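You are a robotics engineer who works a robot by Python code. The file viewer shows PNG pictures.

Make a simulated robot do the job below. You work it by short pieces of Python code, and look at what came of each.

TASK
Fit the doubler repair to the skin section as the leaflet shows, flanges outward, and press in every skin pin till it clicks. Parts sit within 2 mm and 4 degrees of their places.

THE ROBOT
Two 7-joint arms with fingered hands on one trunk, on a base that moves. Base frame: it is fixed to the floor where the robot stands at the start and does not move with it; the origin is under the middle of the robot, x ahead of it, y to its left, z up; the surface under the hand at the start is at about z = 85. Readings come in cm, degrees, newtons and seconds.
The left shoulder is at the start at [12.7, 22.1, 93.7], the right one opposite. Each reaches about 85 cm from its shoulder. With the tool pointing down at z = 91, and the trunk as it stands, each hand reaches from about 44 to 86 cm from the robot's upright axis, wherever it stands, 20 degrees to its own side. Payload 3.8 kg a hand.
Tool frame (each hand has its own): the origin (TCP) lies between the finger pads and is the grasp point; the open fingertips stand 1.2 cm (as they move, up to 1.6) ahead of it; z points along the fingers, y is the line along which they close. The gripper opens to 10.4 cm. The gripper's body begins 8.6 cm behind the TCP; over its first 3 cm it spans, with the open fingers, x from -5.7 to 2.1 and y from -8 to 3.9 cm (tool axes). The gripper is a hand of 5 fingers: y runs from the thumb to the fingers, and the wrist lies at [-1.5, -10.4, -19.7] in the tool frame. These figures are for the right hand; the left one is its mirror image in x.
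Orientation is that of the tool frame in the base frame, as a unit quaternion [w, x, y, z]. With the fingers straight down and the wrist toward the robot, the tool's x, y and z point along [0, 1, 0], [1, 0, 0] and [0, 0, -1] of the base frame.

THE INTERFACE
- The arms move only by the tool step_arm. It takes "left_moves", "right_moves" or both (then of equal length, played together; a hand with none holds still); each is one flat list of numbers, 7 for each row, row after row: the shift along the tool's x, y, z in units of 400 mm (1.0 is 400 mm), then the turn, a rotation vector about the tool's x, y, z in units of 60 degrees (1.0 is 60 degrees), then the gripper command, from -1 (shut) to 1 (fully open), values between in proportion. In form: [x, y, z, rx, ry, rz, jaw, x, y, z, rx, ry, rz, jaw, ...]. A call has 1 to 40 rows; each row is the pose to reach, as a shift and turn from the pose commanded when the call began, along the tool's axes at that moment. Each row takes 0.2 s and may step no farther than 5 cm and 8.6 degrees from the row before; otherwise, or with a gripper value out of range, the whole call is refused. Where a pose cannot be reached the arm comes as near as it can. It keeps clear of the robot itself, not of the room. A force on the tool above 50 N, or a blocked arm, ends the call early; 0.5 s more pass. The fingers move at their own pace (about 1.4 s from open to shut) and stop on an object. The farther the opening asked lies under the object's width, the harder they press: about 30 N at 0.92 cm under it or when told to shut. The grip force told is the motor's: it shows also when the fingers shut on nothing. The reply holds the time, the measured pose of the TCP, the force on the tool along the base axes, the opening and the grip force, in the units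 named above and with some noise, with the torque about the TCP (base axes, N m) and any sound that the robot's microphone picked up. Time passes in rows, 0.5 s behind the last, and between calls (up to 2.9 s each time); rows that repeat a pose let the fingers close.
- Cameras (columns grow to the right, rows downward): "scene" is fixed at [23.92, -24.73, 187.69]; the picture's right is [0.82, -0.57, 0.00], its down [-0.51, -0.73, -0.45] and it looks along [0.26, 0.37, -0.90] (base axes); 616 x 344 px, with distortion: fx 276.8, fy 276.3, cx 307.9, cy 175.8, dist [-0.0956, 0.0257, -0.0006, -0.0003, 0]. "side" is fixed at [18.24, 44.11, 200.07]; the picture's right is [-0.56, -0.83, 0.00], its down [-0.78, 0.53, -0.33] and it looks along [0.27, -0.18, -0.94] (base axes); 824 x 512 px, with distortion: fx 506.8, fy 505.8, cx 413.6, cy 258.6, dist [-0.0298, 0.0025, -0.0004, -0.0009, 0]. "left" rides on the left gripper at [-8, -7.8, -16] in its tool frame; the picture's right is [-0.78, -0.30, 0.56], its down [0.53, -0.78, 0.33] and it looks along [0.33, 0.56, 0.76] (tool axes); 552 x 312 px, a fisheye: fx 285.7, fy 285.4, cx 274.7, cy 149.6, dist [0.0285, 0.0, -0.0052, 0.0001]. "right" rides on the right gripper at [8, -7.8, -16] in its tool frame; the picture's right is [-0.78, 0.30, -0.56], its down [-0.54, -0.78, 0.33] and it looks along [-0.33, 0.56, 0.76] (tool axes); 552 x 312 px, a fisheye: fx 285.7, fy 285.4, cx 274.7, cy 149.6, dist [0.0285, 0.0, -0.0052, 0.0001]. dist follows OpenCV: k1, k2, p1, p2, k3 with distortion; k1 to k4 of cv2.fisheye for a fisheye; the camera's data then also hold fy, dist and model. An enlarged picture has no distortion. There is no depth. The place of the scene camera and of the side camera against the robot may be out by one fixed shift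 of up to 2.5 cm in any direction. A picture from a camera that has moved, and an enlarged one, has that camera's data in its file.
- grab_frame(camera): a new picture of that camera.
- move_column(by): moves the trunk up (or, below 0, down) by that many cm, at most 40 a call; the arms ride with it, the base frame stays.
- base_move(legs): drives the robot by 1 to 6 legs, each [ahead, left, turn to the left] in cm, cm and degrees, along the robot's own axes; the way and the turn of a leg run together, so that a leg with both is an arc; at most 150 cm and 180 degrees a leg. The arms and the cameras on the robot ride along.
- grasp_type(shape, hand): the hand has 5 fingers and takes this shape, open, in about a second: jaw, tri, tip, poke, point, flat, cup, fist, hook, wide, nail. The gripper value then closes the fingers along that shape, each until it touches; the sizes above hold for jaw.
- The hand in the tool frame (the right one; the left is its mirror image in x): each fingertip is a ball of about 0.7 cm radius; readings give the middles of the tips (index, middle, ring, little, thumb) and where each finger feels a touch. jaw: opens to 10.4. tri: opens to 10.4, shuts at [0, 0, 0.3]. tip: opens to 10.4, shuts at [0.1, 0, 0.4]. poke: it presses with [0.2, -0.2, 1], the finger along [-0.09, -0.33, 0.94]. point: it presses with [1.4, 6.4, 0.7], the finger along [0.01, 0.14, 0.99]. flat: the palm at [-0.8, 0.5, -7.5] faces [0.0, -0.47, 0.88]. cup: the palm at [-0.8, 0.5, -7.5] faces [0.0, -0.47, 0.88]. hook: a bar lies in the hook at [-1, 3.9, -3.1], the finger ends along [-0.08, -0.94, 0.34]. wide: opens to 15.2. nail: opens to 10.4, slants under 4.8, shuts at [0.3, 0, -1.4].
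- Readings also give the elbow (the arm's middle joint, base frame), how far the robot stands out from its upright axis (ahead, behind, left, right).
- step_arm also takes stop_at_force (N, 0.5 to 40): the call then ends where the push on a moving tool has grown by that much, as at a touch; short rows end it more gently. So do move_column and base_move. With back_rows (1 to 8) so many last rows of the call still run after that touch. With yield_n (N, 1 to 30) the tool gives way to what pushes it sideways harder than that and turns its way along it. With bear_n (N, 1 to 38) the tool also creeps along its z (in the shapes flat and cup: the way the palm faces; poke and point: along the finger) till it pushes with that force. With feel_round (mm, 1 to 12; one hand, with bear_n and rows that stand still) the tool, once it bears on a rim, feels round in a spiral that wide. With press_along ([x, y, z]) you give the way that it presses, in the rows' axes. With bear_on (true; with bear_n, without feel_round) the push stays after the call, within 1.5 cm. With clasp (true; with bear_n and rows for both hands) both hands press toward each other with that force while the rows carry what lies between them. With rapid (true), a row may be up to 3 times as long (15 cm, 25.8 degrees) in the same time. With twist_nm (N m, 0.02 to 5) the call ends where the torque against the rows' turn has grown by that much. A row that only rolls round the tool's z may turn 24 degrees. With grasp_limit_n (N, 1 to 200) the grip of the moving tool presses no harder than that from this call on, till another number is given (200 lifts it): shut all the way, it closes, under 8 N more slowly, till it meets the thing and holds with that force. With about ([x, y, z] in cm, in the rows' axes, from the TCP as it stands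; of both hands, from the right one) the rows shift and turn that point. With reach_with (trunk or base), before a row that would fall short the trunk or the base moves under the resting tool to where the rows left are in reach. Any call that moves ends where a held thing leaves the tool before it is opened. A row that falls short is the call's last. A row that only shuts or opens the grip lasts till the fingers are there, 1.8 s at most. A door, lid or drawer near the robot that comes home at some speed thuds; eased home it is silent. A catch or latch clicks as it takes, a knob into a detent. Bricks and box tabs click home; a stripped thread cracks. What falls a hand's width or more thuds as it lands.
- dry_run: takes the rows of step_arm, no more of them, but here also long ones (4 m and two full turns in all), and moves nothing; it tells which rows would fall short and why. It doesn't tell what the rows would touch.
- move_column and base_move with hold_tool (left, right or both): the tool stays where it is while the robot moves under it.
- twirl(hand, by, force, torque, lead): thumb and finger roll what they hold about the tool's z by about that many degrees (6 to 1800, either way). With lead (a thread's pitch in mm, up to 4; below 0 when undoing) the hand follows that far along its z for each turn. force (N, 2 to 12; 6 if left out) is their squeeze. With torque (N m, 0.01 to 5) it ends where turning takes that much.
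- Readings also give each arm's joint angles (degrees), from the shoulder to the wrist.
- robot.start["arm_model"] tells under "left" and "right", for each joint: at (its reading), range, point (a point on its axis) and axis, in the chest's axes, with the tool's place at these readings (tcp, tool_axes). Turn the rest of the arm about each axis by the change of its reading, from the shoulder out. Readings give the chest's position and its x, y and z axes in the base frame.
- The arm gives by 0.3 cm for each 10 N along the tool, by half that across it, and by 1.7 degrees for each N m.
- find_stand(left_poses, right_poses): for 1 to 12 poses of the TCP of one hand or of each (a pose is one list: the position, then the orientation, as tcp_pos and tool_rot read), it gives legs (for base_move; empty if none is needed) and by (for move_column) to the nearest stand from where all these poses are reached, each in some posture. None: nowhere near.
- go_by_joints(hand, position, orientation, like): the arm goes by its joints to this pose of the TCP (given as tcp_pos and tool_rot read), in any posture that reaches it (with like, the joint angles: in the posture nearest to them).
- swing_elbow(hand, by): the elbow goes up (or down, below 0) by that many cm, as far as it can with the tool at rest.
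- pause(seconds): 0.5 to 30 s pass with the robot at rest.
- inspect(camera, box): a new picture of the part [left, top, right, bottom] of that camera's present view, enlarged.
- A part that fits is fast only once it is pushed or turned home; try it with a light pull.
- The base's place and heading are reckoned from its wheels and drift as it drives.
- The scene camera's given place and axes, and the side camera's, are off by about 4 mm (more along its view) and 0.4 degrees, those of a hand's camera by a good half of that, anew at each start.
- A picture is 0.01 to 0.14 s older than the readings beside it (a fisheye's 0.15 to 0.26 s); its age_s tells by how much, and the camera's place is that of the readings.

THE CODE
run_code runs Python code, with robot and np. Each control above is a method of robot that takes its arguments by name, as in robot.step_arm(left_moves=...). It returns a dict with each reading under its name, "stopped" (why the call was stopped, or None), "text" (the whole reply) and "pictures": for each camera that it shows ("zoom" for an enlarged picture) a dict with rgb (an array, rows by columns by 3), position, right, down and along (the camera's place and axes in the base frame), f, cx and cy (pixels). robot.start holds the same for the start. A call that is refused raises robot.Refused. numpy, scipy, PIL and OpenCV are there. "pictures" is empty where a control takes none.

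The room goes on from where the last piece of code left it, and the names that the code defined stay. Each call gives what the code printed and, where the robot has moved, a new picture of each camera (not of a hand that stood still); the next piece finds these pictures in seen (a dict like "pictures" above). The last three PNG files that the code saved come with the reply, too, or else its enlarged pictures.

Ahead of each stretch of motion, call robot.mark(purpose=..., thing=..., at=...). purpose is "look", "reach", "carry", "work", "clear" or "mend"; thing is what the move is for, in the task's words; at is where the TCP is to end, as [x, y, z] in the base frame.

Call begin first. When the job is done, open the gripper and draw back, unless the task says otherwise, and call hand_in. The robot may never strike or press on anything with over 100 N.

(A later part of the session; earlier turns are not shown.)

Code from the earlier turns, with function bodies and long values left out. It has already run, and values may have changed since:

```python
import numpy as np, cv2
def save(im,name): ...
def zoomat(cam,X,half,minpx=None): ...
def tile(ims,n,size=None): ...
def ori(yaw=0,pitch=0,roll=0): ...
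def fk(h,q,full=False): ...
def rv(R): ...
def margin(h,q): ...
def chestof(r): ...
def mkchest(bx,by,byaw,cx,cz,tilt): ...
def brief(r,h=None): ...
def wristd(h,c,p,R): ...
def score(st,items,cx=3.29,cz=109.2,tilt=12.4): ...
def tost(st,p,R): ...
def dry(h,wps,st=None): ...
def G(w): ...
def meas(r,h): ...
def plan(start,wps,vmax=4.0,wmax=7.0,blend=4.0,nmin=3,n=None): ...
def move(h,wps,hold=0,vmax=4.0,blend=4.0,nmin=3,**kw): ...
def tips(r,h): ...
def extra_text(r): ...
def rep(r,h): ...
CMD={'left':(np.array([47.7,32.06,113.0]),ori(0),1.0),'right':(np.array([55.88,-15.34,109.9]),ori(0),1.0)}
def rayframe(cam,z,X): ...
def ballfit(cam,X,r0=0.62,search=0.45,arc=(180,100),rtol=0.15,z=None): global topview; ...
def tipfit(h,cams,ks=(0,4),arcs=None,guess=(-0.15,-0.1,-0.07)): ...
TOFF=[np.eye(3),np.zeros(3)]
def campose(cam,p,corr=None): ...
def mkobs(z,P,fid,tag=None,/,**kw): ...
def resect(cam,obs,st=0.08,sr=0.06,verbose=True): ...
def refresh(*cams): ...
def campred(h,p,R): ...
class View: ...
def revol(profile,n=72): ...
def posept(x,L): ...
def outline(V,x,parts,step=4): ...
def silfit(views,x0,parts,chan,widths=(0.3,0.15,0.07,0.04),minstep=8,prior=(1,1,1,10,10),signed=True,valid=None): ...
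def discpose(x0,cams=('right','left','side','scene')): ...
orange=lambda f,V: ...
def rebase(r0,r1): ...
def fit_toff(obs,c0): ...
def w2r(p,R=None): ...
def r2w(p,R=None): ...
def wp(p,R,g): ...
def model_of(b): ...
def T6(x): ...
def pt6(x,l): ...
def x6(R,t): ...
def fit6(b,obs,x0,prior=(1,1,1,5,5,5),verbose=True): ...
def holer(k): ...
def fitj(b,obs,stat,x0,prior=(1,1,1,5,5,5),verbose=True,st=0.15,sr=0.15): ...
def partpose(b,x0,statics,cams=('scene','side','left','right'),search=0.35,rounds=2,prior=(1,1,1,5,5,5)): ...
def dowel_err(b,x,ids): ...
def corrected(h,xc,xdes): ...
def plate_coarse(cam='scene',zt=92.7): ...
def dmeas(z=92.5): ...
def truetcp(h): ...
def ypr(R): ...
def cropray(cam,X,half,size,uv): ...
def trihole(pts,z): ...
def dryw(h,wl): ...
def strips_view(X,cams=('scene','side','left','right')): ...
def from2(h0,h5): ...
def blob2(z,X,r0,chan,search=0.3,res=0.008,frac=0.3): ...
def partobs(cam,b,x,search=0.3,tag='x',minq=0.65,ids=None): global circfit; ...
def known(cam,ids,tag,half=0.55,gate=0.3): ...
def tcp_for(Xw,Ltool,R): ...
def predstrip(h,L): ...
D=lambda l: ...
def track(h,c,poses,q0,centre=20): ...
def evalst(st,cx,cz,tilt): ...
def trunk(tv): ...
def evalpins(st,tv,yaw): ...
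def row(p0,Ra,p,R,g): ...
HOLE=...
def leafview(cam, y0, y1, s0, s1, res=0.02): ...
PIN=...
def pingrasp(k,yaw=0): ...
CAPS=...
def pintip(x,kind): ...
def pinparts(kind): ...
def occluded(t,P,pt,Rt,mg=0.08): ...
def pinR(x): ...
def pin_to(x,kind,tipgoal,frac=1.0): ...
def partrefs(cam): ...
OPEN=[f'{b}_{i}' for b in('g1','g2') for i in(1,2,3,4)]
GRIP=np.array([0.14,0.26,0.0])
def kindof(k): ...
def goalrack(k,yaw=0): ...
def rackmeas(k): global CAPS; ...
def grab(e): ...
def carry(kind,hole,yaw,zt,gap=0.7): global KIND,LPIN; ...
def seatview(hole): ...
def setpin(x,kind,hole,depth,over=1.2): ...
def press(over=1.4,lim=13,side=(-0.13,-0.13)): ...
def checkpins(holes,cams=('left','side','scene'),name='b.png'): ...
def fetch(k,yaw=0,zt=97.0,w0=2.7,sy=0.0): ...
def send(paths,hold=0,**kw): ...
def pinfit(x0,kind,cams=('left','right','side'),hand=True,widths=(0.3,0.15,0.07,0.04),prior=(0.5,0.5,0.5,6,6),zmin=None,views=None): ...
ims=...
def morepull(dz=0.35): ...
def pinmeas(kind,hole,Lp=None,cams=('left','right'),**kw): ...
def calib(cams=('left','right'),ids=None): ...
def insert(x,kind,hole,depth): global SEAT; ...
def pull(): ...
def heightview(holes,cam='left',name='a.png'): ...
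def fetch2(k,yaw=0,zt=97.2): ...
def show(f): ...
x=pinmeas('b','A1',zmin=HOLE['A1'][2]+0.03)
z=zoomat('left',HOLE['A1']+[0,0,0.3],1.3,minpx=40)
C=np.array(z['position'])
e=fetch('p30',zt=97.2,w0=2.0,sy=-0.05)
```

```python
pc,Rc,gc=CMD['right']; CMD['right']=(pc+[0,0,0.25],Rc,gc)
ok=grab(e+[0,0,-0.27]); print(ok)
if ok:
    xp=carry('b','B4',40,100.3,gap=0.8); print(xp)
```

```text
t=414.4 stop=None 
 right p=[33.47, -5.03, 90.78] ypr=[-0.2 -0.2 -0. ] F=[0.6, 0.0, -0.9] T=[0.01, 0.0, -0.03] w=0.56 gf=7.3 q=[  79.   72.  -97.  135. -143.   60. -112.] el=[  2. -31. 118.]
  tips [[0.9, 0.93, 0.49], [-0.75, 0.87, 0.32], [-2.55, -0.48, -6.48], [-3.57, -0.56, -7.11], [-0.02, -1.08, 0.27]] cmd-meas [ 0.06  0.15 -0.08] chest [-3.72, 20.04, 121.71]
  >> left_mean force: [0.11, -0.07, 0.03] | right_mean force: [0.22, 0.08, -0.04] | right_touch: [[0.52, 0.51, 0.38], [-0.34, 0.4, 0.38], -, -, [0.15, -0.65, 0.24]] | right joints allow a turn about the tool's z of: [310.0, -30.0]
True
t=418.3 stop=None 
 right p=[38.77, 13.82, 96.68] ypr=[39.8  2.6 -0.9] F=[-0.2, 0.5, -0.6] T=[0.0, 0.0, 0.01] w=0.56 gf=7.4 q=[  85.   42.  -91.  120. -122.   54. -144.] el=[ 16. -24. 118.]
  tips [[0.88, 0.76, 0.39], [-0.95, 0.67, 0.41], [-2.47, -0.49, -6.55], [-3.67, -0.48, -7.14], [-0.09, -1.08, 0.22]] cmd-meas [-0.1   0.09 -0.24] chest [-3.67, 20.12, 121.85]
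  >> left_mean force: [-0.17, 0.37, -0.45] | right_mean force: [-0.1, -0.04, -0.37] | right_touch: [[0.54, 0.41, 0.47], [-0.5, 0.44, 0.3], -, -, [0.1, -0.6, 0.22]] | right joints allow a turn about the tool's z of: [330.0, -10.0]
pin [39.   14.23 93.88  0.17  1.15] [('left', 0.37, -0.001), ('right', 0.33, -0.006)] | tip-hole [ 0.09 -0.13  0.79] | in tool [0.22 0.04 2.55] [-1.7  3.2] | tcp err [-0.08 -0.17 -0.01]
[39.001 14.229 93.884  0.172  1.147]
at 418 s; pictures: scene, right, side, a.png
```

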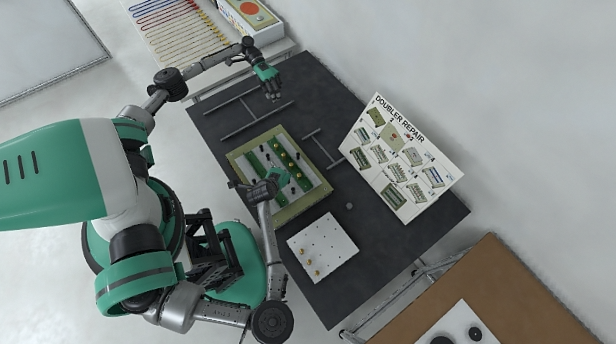

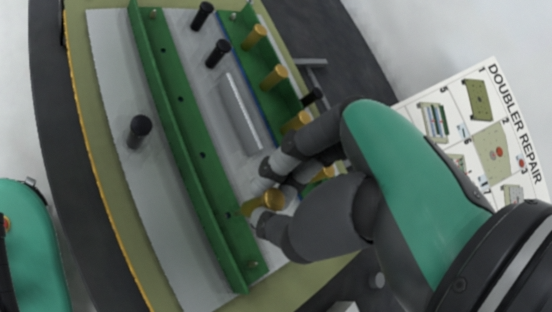

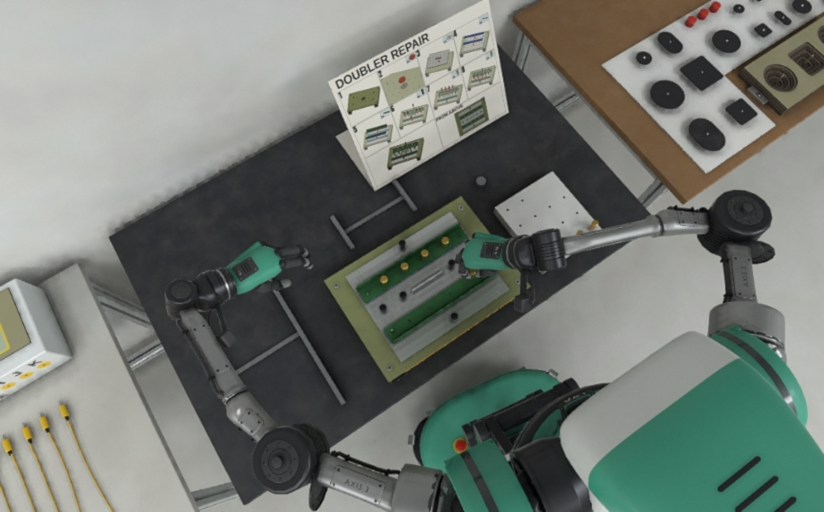

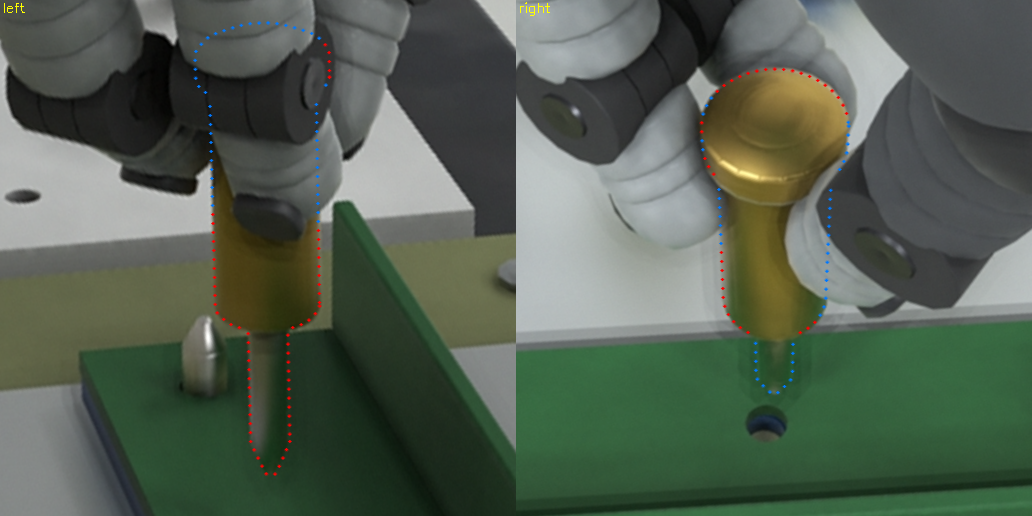

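```python
ok=setpin(xp,'b','B4',1.2,over=1.4); print(ok)
```

```text
t=420.6 stop=None 
 right p=[38.51, 14.09, 94.75] ypr=[39.7  2.7 -0.9] F=[0.1, 0.0, 2.7] T=[-0.01, -0.06, -0.01] w=0.56 gf=7.9 q=[  85.   42.  -93.  120. -125.   52. -142.] el=[ 16. -23. 117.]
  tips [[0.88, 0.76, 0.39], [-0.95, 0.67, 0.41], [-2.47, -0.49, -6.55], [-3.67, -0.48, -7.14], [-0.09, -1.08, 0.22]] cmd-meas [ 0.07 -0.05 -0.3 ] chest [-3.69, 19.98, 121.52]
  >> right_touch: [[0.57, 0.58, 0.38], [-0.54, 0.34, 0.33], -, -, [0.06, -0.61, 0.22]] | right joints allow a turn about the tool's z of: [330.0, -20.0]
t=422.9 stop=None 
 right p=[38.67, 13.89, 92.89] ypr=[39.8  3.  -0.9] F=[0.6, -1.5, 12.4] T=[0.01, 0.01, -0.02] w=0.62 gf=13.1 q=[  83.   42.  -94.  120. -128.   50. -142.] el=[ 16. -24. 117.]
  tips [[0.99, 0.87, 0.41], [-0.93, 0.48, 0.25], [-2.47, -0.49, -6.55], [-3.67, -0.48, -7.14], [-0.19, -0.87, 0.19]] cmd-meas [-0.11 -0.03 -0.79] chest [-3.87, 19.95, 121.69]
  >> right_touch: [[0.52, 0.58, 0.43], [-0.5, 0.46, 0.2], -, -, [-0.11, -0.43, 0.23]] | right joints allow a turn about the tool's z of: [330.0, -20.0] | heard: snap
snap True
t=424.4 stop=None 
 right p=[38.56, 13.89, 93.09] ypr=[40.   2.5 -0.8] F=[2.3, -0.9, -3.9] T=[-0.01, -0.03, -0.03] w=0.41 gf=8.4 q=[  83.   42.  -94.  120. -127.   51. -142.] el=[ 16. -24. 116.]
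  tips [[0.97, 0.96, 0.47], [-0.9, 0.55, 0.39], [-2.47, -0.49, -6.55], [-3.67, -0.48, -7.14], [0.02, -0.99, 0.16]] cmd-meas [ 0.   -0.03  0.08] chest [-3.71, 19.99, 121.65]
  >> left_mean force: [-0.11, -0.04, -0.03] | right_mean force: [1.9, -0.76, -3.48] | right_touch: [[0.64, 0.66, 0.4], [-0.45, 0.43, 0.36], -, -, [0.15, -0.44, 0.24]] | right joints allow a turn about the tool's z of: [330.0, -20.0]
pull -3.48
True
at 424 s; pictures: scene, right, side, a.png
```

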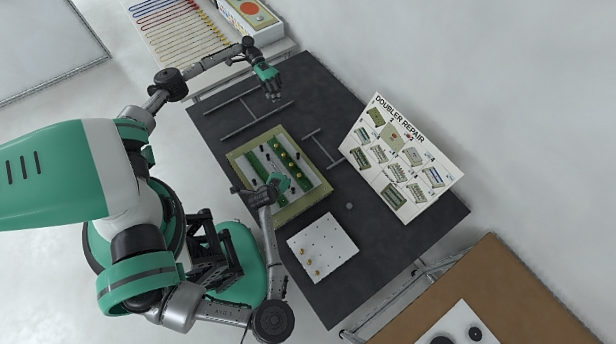

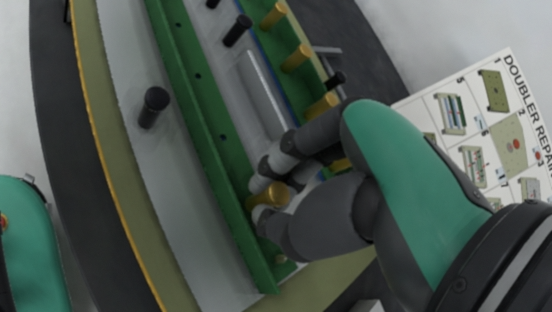

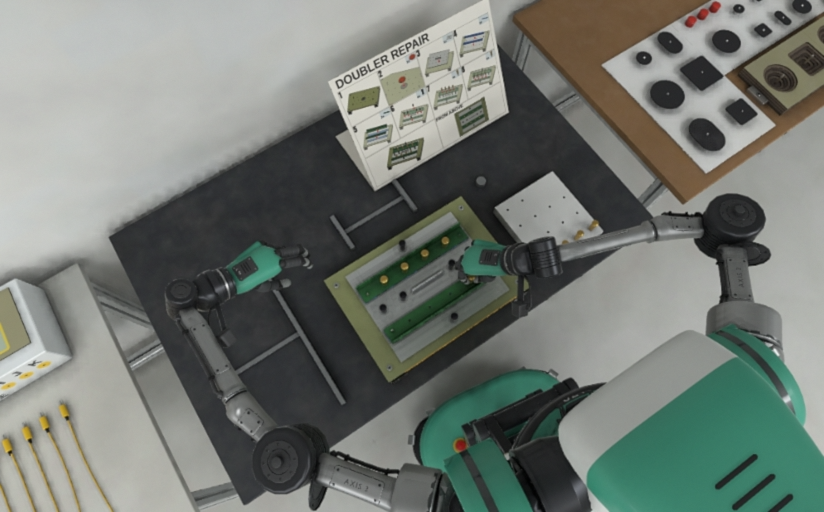

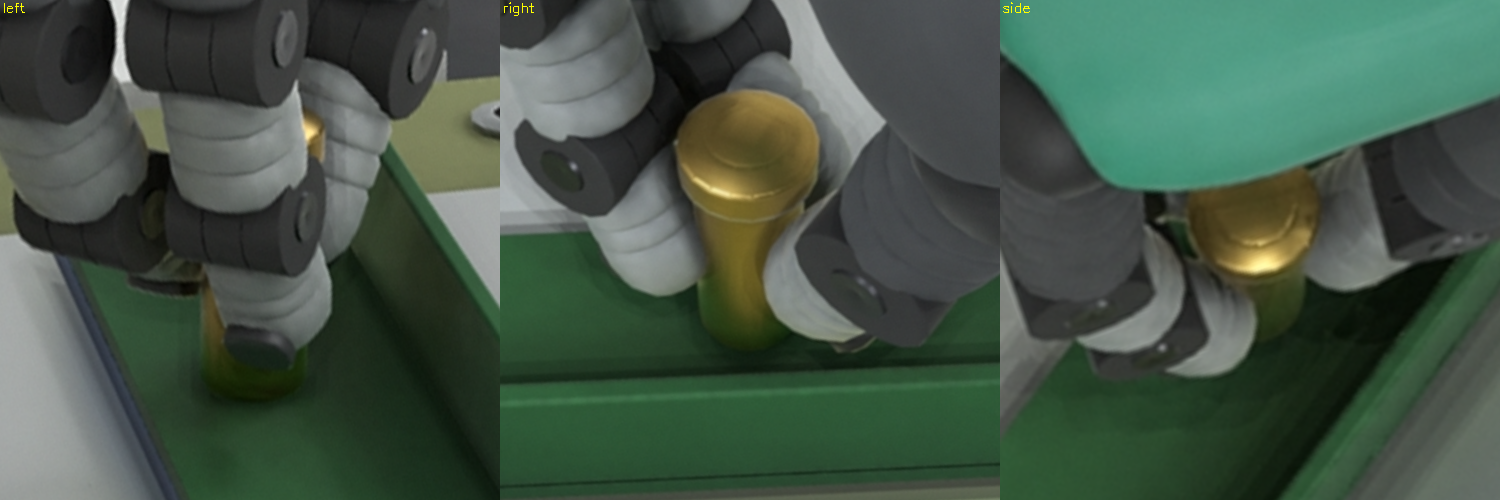

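```python
OPEN.remove('g1_1')
e=fetch('p31',zt=97.2,w0=1.9,sy=0.15); print(e)
checkpins(['B4'])
```

```text
opened 1.78 [1.8, 0.7, 1.5] [None, None, None, None, [0.39, -2.34, 0.11]]
t=429.1 stop=None 
 right p=[33.16, -9.08, 90.89] ypr=[-0.3 -0.2 -0. ] F=[-0.2, 0.3, 0.4] T=[0.0, 0.02, -0.01] w=2.71 gf=0.1 q=[  77.   80.  -95.  134. -140.   54. -120.] el=[ -1. -31. 119.]
  tips [[0.92, 1.98, 0.38], [-0.89, 2.14, 0.4], [-2.44, -0.62, -5.54], [-3.56, -0.77, -6.2], [-0.01, -2.12, 0.33]] cmd-meas [ 0.35 -0.33 -0.17] chest [-3.8, 20.0, 121.99]
  >> left_mean force: [-0.17, -0.19, -0.27] | right_mean force: [-0.55, 0.11, -0.1] | right joints allow a turn about the tool's z of: [320.0, -30.0]
rack pin in tool [-0.14  0.56  0.29] [('right', 0.4, -0.003)] -> shift [ 0.3  -0.28 -0.  ]
[ 0.302 -0.282  0.   ]
resect left 6 dt(world) [-0.086 -0.13   0.036] dr [ 0.074 -0.127 -0.045] res med 0.007 max 0.014
B4 [-0.02  0.01  0.06  0.08 -0.02] [('left', 0.62), ('side', 0.72), ('scene', 0.42)]
at 429 s; pictures: scene, right, side, a.png, b.png
```

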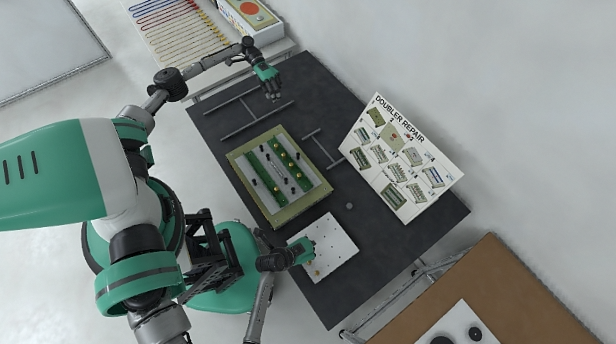

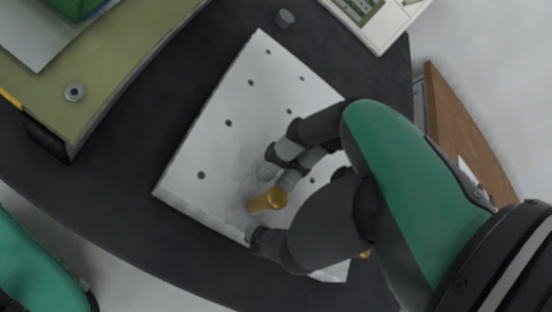

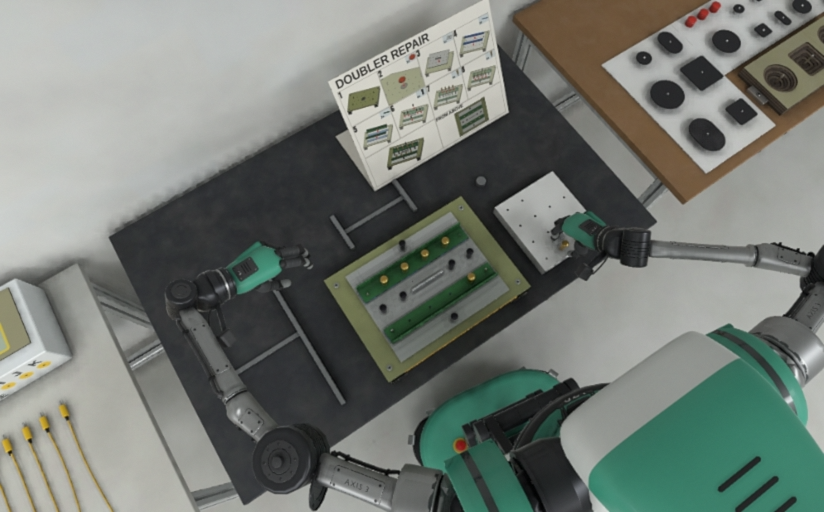

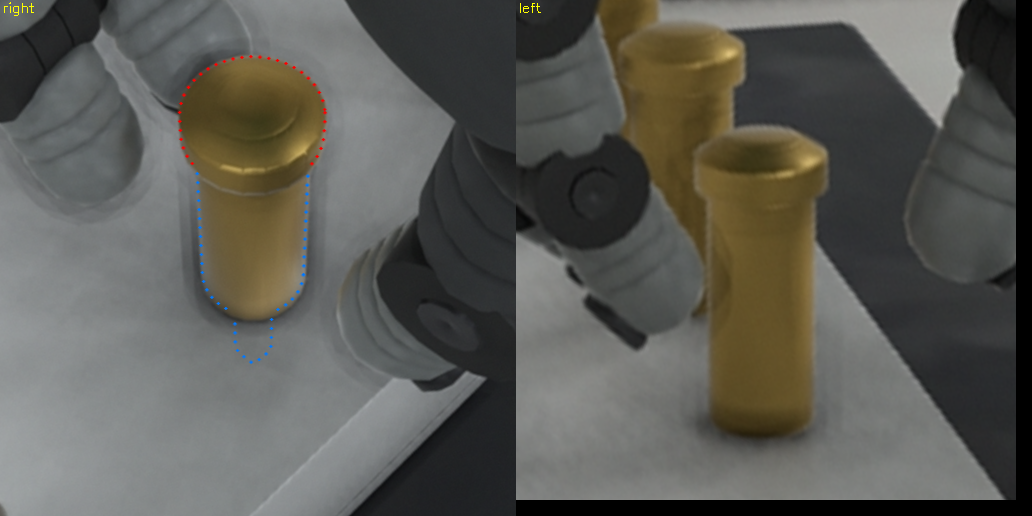

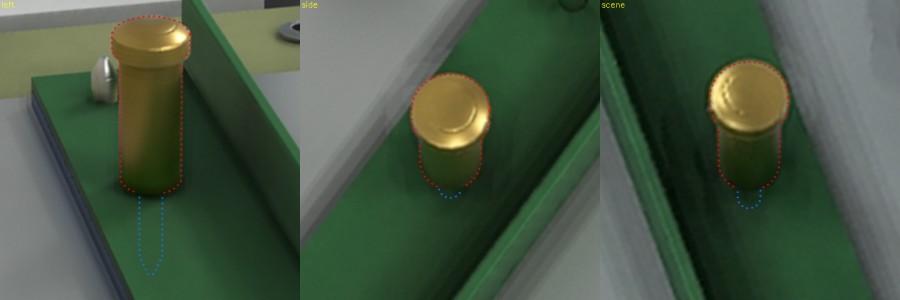

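```python
r=robot.grab_frame(camera='right'); print(r.get('right_tcp_pos'), r.get('chest position'), CMD['right'][0])
e=rackmeas('p31')
```

```text
None None [33.515 -9.412 90.72 ]
rack pin in tool [-0.14  0.56  0.29] [('right', 0.4, -0.004)] -> shift [ 0.3  -0.28 -0.  ]
at 429 s; pictures: a.png
```

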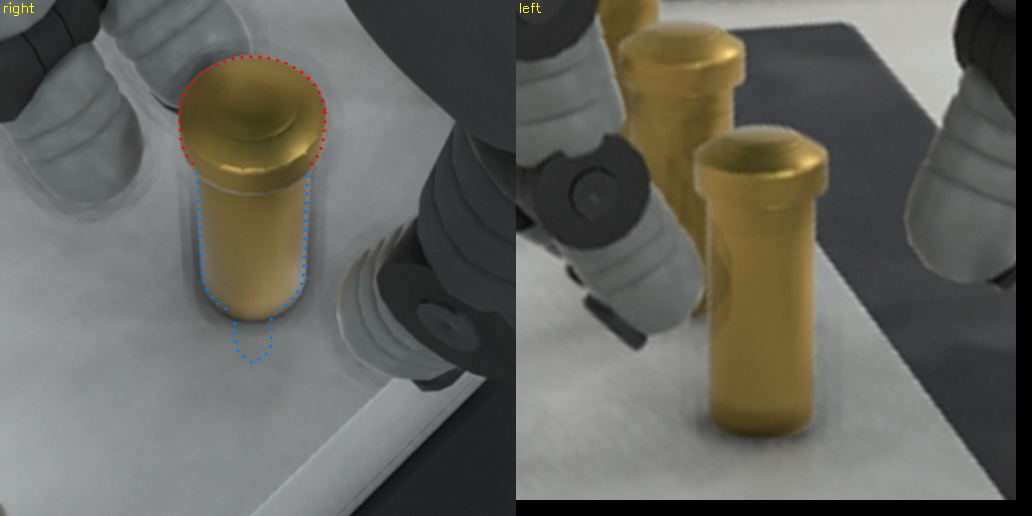

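```python
pc,Rc,gc=CMD['right']
r=send({'right':[(pc+TOFF[0].T@e*0.8,Rc,G(2.35))]}); rep(r,'right')
e=rackmeas('p31')
ok=grab(e); print(ok)
if ok:
    xp=carry('b','B3',48,100.3,gap=0.8); print(xp)
```

```text
t=429.8 stop=None 
 right p=[33.39, -9.45, 90.89] ypr=[-0.3 -0.2 -0. ] F=[-0.8, 0.6, -0.4] T=[-0.01, 0.03, 0.0] w=2.39 gf=0.1 q=[  77.   80.  -94.  133. -139.   54. -120.] el=[ -1. -31. 119.]
  tips [[0.89, 1.86, 0.43], [-0.93, 1.9, 0.33], [-2.49, -0.68, -5.59], [-3.72, -0.87, -6.22], [0.02, -1.89, 0.26]] cmd-meas [ 0.37 -0.19 -0.17] chest [-3.78, 20.0, 121.99]
  >> right joints allow a turn about the tool's z of: [320.0, -30.0]
rack pin in tool [0.13 0.28 0.3 ] [('right', 0.42, -0.001)] -> shift [ 0.02 -0.01 -0.  ]
t=432.1 stop=None 
 right p=[33.53, -9.5, 90.78] ypr=[-0.3 -0.2 -0. ] F=[0.5, 0.8, -0.5] T=[0.0, -0.02, -0.01] w=0.67 gf=5.4 q=[  77.   79.  -94.  133. -139.   54. -121.] el=[ -1. -31. 119.]
  tips [[0.82, 0.87, 0.38], [-0.94, 0.73, 0.36], [-2.43, -0.58, -6.1], [-3.6, -0.81, -6.74], [-0.02, -1.17, 0.26]] cmd-meas [ 0.25 -0.14 -0.06] chest [-3.78, 20.01, 121.99]
  >> left_mean force: [-0.15, 0.07, -0.38] | right_mean force: [0.06, 0.0, 0.16] | right_touch: [[0.44, 0.53, 0.36], [-0.4, 0.21, 0.33], -, -, [0.09, -0.63, 0.21]] | right joints allow a turn about the tool's z of: [320.0, -30.0]
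True
t=436.4 stop=None 
 right p=[38.64, 19.32, 96.59] ypr=[47.7  2.7 -0.8] F=[-0.2, 0.0, -0.2] T=[0.01, -0.02, -0.02] w=0.51 gf=5.7 q=[  86.   33.  -92.  116. -119.   53. -148.] el=[ 19. -20. 118.]
  tips [[0.86, 0.89, 0.43], [-0.92, 0.66, 0.37], [-2.39, -0.33, -6.47], [-3.64, -0.54, -6.98], [-0.02, -1.17, 0.26]] cmd-meas [ 0.08 -0.03 -0.15] chest [-3.76, 20.12, 121.77]
  >> left_mean force: [0.23, -0.13, 0.06] | right_mean force: [0.26, 0.18, -0.16] | right_touch: [[0.67, 0.47, 0.32], [-0.38, 0.49, 0.27], -, -, [0.19, -0.59, 0.22]] | right joints allow a turn about the tool's z of: [330.0, -10.0]
pin [38.86 19.65 93.74 -1.52 -1.49] [('left', 0.25, -0.01), ('right', 0.34, -0.003)] | tip-hole [ 0.05 -0.18  0.65] | in tool [0.14 0.1  2.67] [1.4 2.6] | tcp err [-0.32 -0.12 -0.03]
[38.857 19.649 93.741 -1.524 -1.493]
at 436 s; pictures: scene, right, side, a.png
```

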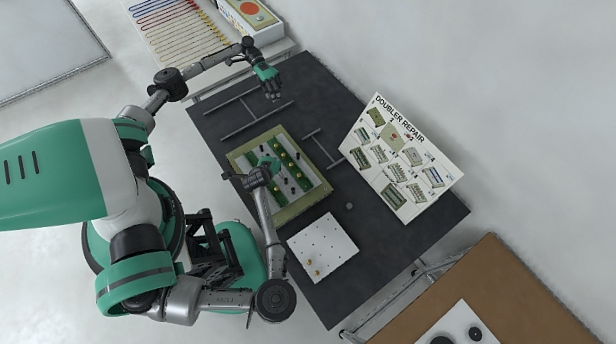

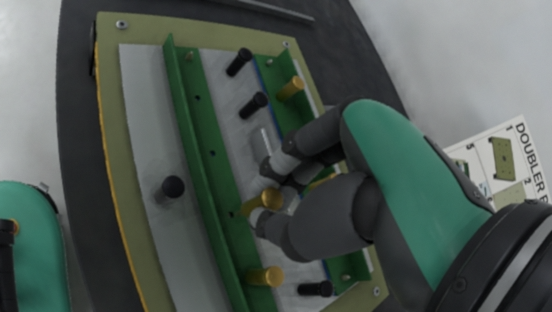

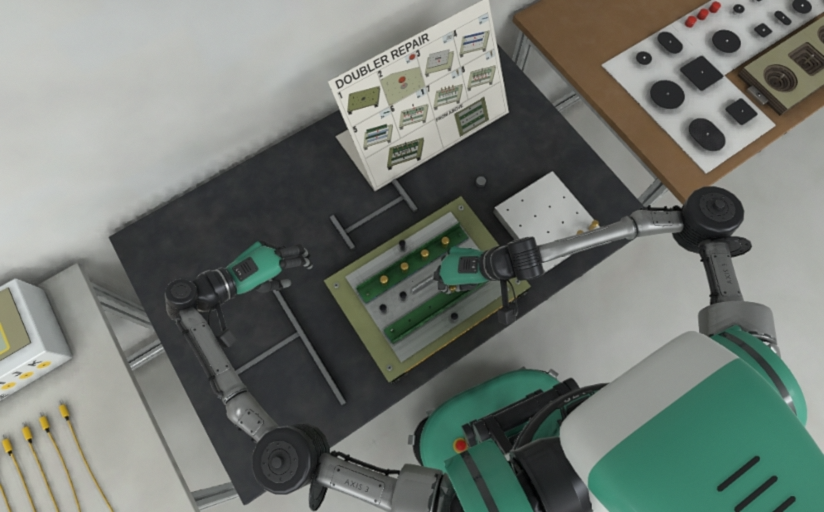

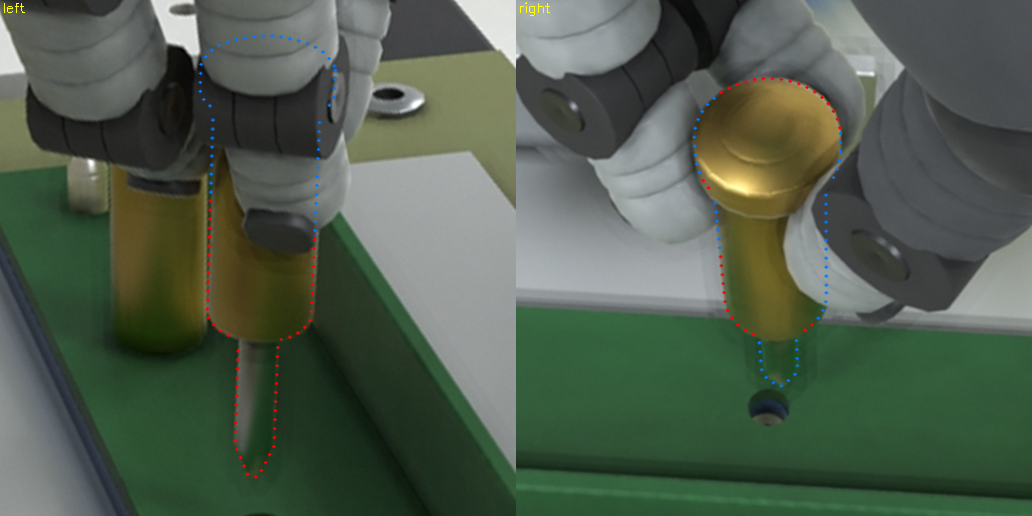

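```python
ok=setpin(xp,'b','B3',1.2,over=1.4); print(ok)
```

```text
t=438.7 stop=None 
 right p=[38.78, 19.24, 94.82] ypr=[47.5  3.   0.5] F=[0.1, -0.8, 3.5] T=[0.03, 0.02, -0.04] w=0.51 gf=8.4 q=[  84.   33.  -93.  114. -120.   50. -149.] el=[ 19. -20. 117.]
  tips [[0.77, 0.9, 0.4], [-0.92, 0.66, 0.37], [-2.39, -0.33, -6.47], [-3.64, -0.54, -6.98], [0.02, -1.14, 0.32]] cmd-meas [-0.01  0.12 -0.23] chest [-3.77, 20.1, 121.77]
  >> right_touch: [[0.52, 0.55, 0.37], [-0.51, 0.22, 0.31], -, -, [0.09, -0.58, 0.35]] | right joints allow a turn about the tool's z of: [330.0, -10.0]
t=440.7 stop=None 
 right p=[38.71, 19.34, 93.24] ypr=[47.5  3.4  0.3] F=[0.1, -2.1, 16.2] T=[0.02, 0.02, 0.06] w=0.51 gf=12.9 q=[  82.   33.  -94.  113. -123.   48. -148.] el=[ 19. -20. 116.]
  tips [[0.9, 0.8, 0.35], [-0.85, 0.31, 0.18], [-2.39, -0.33, -6.47], [-3.64, -0.54, -6.98], [-0.03, -1.07, 0.2]] cmd-meas [ 0.07 -0.16 -1.  ] chest [-4.01, 20.06, 121.76]
  >> right_touch: [[0.55, 0.48, 0.32], [-0.56, 0.26, 0.26], -, -, [-0.04, -0.6, 0.13]] | right joints allow a turn about the tool's z of: [340.0, -10.0] | heard: snap
snap True
t=442.1 stop=None 
 right p=[38.78, 19.15, 93.61] ypr=[47.5  2.8  0.6] F=[0.7, 0.2, -4.6] T=[-0.05, 0.01, 0.0] w=0.2 gf=8.3 q=[  83.   34.  -93.  114. -122.   49. -149.] el=[ 19. -20. 116.]
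  tips [[0.9, 0.98, 0.54], [-1.0, 0.47, 0.42], [-2.39, -0.33, -6.47], [-3.64, -0.54, -6.98], [0.03, -0.94, 0.31]] cmd-meas [ 0.    0.03 -0.09] chest [-3.81, 20.1, 121.82]
  >> left_mean force: [0.04, -0.16, -0.05] | right_mean force: [0.31, 0.59, -3.13] | right_touch: [[0.67, 0.73, 0.4], [-0.39, 0.34, 0.44], -, -, [0.1, -0.41, 0.25]] | right joints allow a turn about the tool's z of: [330.0, -10.0]
pull -3.13
True
at 442 s; pictures: scene, right, side, a.png
```

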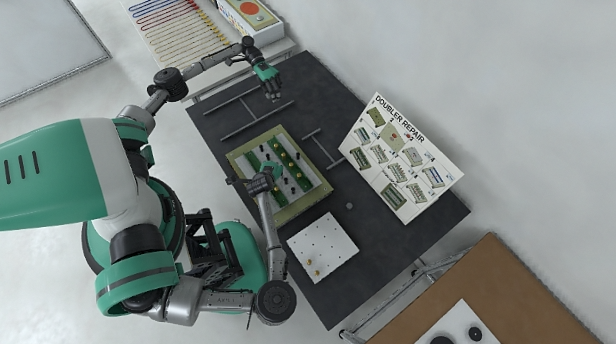

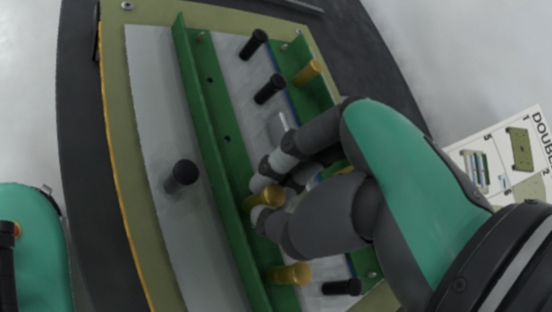

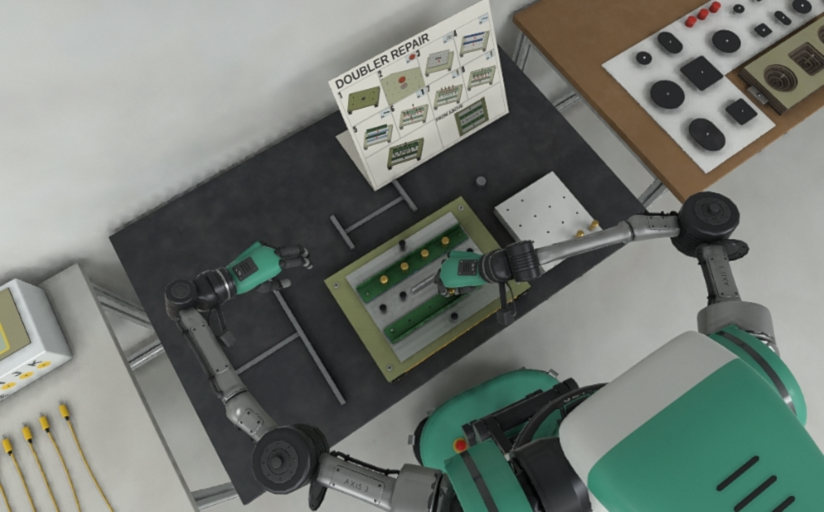

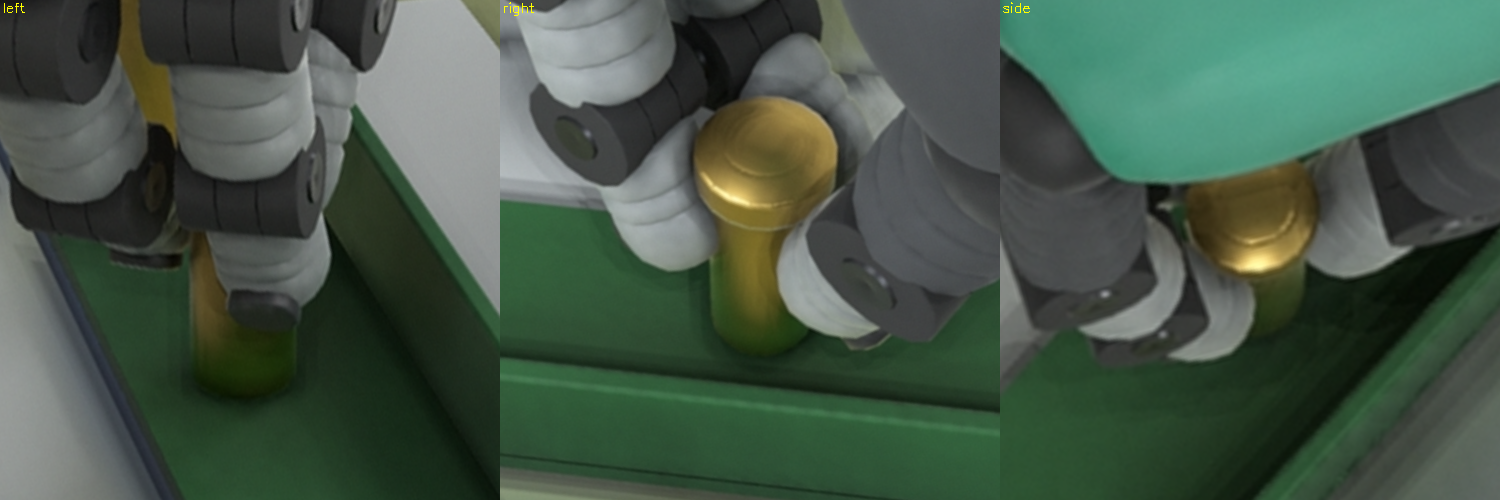

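```python
OPEN.remove('g1_2')
e=fetch('p32',zt=97.2,w0=1.9,sy=0.17); print(e)
checkpins(['B4','B3'])
```

```text
opened 2.1 [-1.6, -0.5, 0.7] None
t=447.3 stop=None 
 right p=[33.56, -13.92, 90.84] ypr=[-0.1 -0.2 -0.1] F=[-0.4, 0.5, 0.0] T=[0.0, -0.01, -0.03] w=2.71 gf=0.0 q=[  75.   85.  -91.  130. -133.   48. -130.] el=[ -4. -32. 120.]
  tips [[0.91, 2.02, 0.44], [-0.88, 2.09, 0.41], [-2.49, -0.79, -5.53], [-3.72, -0.7, -6.22], [0.0, -2.07, 0.31]] cmd-meas [-0.06  0.01 -0.12] chest [-3.86, 20.07, 121.83]
  >> left_mean force: [0.04, 0.25, -0.04] | right_mean force: [0.07, 0.01, -0.26] | right joints allow a turn about the tool's z of: [320.0, -20.0]
rack pin in tool [0.18 0.15 0.3 ] [('right', 0.42, -0.0)] -> shift [-0.11  0.04  0.  ]
[-0.109  0.044  0.   ]
resect left 5 dt(world) [-0.096 -0.127  0.047] dr [ 0.08  -0.129 -0.041] res med 0.004 max 0.009
B4 [-0.02  0.    0.06 -0.02  0.04] [('left', 0.55), ('side', 0.74), ('scene', 0.48)]
B3 [-0.    0.02  0.07 -0.05  0.42] [('left', 0.6), ('side', 0.7), ('scene', 0.4)]
at 447 s; pictures: scene, right, side, a.png, b.png
```

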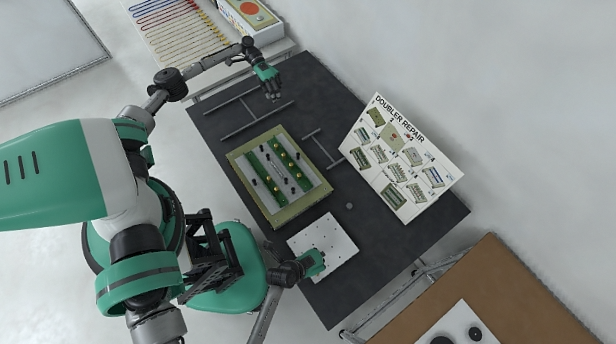

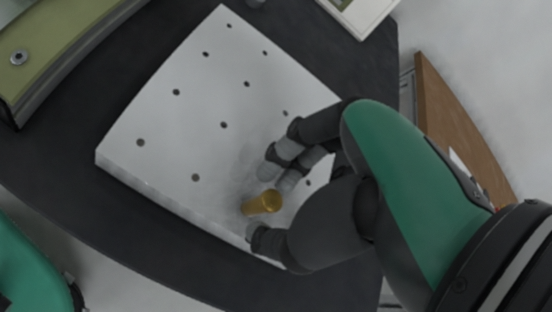

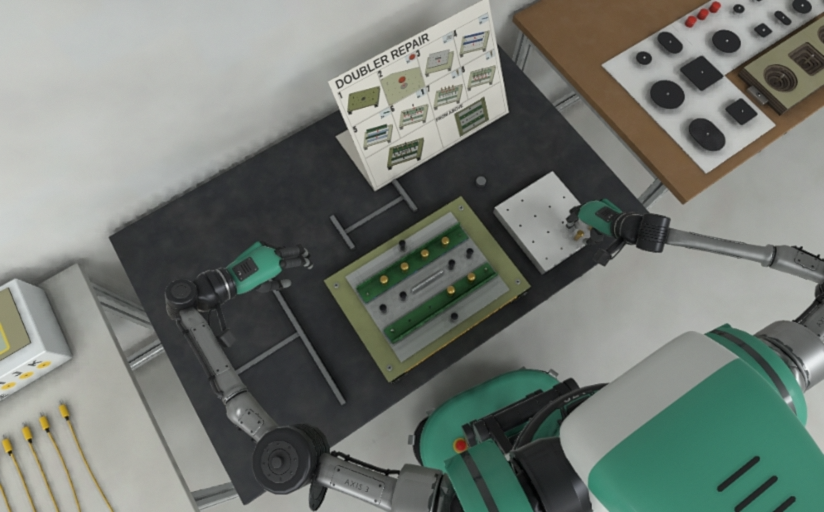

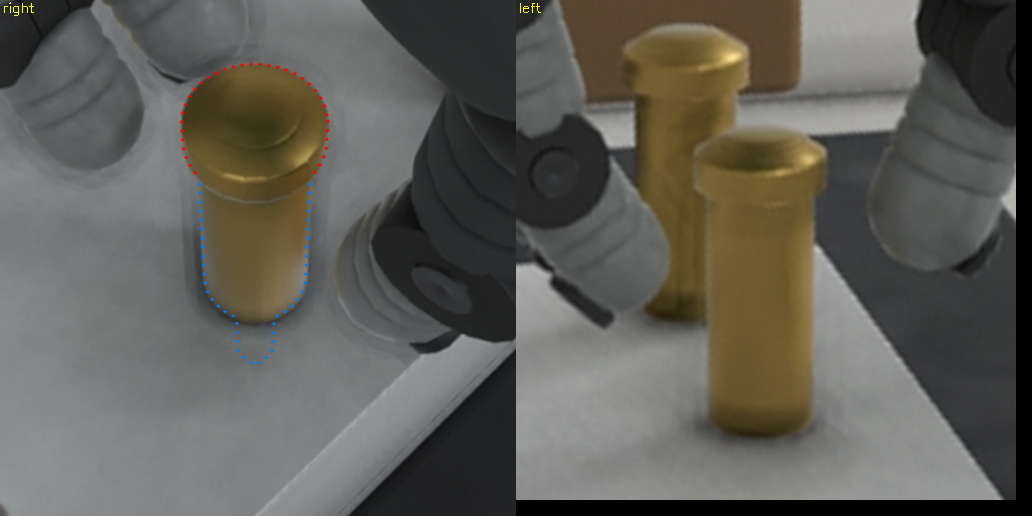

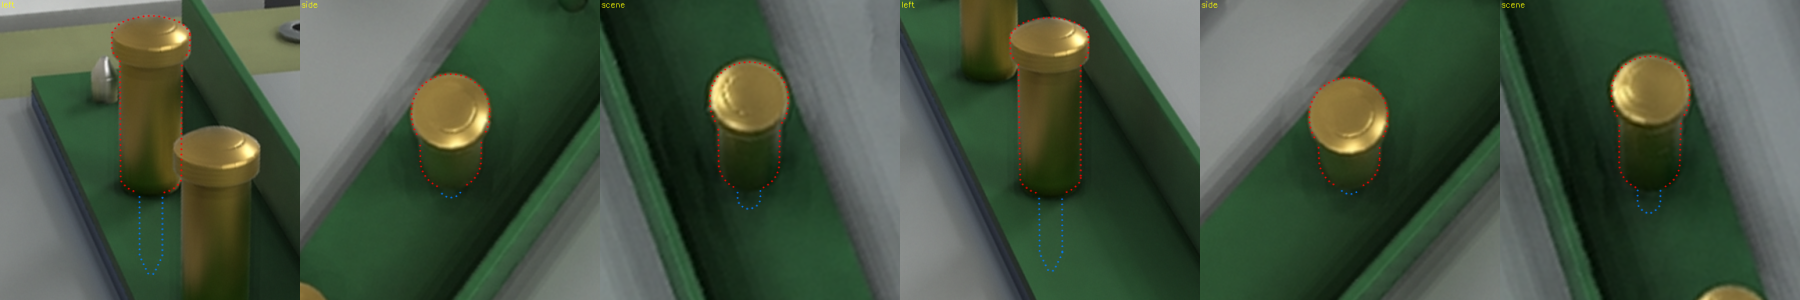

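```python
print({k:v.round(2) for k,v in HOLE.items() if k[0] in 'MNF'})
print(CAPS)
for h in ['B4','B3','B2','B1']:
    for yaw in (35,40,48,55):
        Rr=ori(yaw); out=[]
        for k,v in HOLE.items():
            if k==h or (k[0]=='B' and int(k[1])<int(h[1])): continue
            d=Rr.T@(v-HOLE[h])+GRIP
            pts=[(0.9,1.7),(0.9,2.9),(-0.9,1.7),(-0.9,2.9),(0,-1.8),(0,-3.0)]
            c=min(np.hypot(d[0]-a,d[1]-b) for a,b in pts)-0.85-0.8
            if c<2.0: out.append((k,round(float(c),2)))
        print(h,yaw,out)
```

```text
{'F0': array([53.86, 22.49, 90.26]), 'N0': array([33.86, 22.46, 90.26]), 'M1': array([43.84, 33.98, 90.26]), 'M2': array([43.85, 28.98, 90.26]), 'M3': array([43.87, 15.98, 90.26]), 'M4': array([43.87, 10.98, 90.26])}
[((1.0, 0.85, 0.2), (1.0, 1.85, -1.2), 0.78), ((-0.8, 0.9, 0.25), (-0.8, 1.95, -1.15), 0.78), ((0.1, -1.05, 0.15), (0.1, -2.0, -1.55), 0.86), ((0.1, -2.0, -1.55), (-0.2, -3.3, -4.5), 1.15), ((1.0, 1.85, -1.2), (1.0, 2.9, -3.2), 0.9), ((1.0, 1.3, 0.7), (1.0, 1.7, 0.35), 0.35), ((-0.2, -3.3, -4.5), (-0.5, -4.5, -9), 2.0)]
B4 35 [('M3', 0.78)]
B4 40 [('M3', 0.76)]
B4 48 [('M3', 0.83)]
B4 55 [('M3', 0.98)]
B3 35 []
B3 40 []
B3 48 [('B4', 1.91)]
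B3 55 [('B4', 1.53)]
B2 35 [('N0', 0.86)]
B2 40 [('N0', 0.99)]
B2 48 [('N0', 1.27), ('M2', 1.88), ('B3', 1.91)]
B2 55 [('N0', 1.59), ('M2', 1.8), ('B3', 1.53)]
B1 35 [('M1', 1.86), ('M2', 1.53)]
B1 40 [('M1', 1.76), ('M2', 1.75)]
B1 48 [('M1', 1.61), ('B2', 1.91)]
B1 55 [('M1', 1.56), ('B2', 1.53)]
at 447 s; pictures: none, as the robot has not moved
```

```python
ok=grab(e); print(ok)
if ok:
    xp=carry('b','B2',48,100.3,gap=0.8); print(xp)
```

```text
t=449.8 stop=None 
 right p=[33.33, -13.94, 90.97] ypr=[-0.1 -0.1 -0.1] F=[1.1, 0.1, 0.5] T=[-0.03, -0.03, 0.02] w=0.78 gf=6.8 q=[  75.   86.  -91.  130. -133.   48. -130.] el=[ -4. -32. 120.]
  tips [[0.91, 1.14, 0.37], [-0.91, 0.8, 0.39], [-2.48, -0.71, -6.28], [-3.56, -0.83, -6.82], [0.03, -0.98, 0.19]] cmd-meas [ 0.06  0.07 -0.25] chest [-3.85, 20.07, 121.83]
  >> left_mean force: [-0.11, 0.12, -0.04] | right_mean force: [0.43, 0.07, 0.07] | right_touch: [[0.49, 0.65, 0.24], [-0.35, 0.49, 0.31], -, -, [0.11, -0.48, 0.16]] | right joints allow a turn about the tool's z of: [320.0, -20.0]
True
t=454.8 stop=None 
 right p=[38.65, 24.79, 96.61] ypr=[47.6  2.7 -1. ] F=[-0.3, -0.2, 0.0] T=[0.02, -0.03, 0.01] w=0.69 gf=7.5 q=[  86.   23.  -91.  110. -123.   56. -142.] el=[ 22. -16. 117.]
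  tips [[0.78, 0.98, 0.38], [-0.91, 0.8, 0.39], [-2.49, -0.38, -6.58], [-3.67, -0.54, -6.92], [0.03, -0.98, 0.19]] cmd-meas [ 0.1  -0.1  -0.17] chest [-3.85, 20.09, 121.85]
  >> left_mean force: [-0.29, -0.05, 0.15] | right_mean force: [0.13, 0.02, -0.98] | right_touch: [[0.61, 0.68, 0.34], [-0.5, 0.56, 0.29], -, -, [0.1, -0.34, 0.3]] | right joints allow a turn about the tool's z of: [330.0, -20.0]
pin [38.94 25.27 93.8  -0.81 -0.93] [('left', 0.37, -0.005), ('right', 0.34, -0.002)] | tip-hole [0.13 0.07 0.71] | in tool [0.13 0.26 2.73] [0.3 2.5] | tcp err [-0.35 -0.01  0.08]
[38.943 25.271 93.801 -0.807 -0.926]
at 455 s; pictures: scene, right, side, a.png
```

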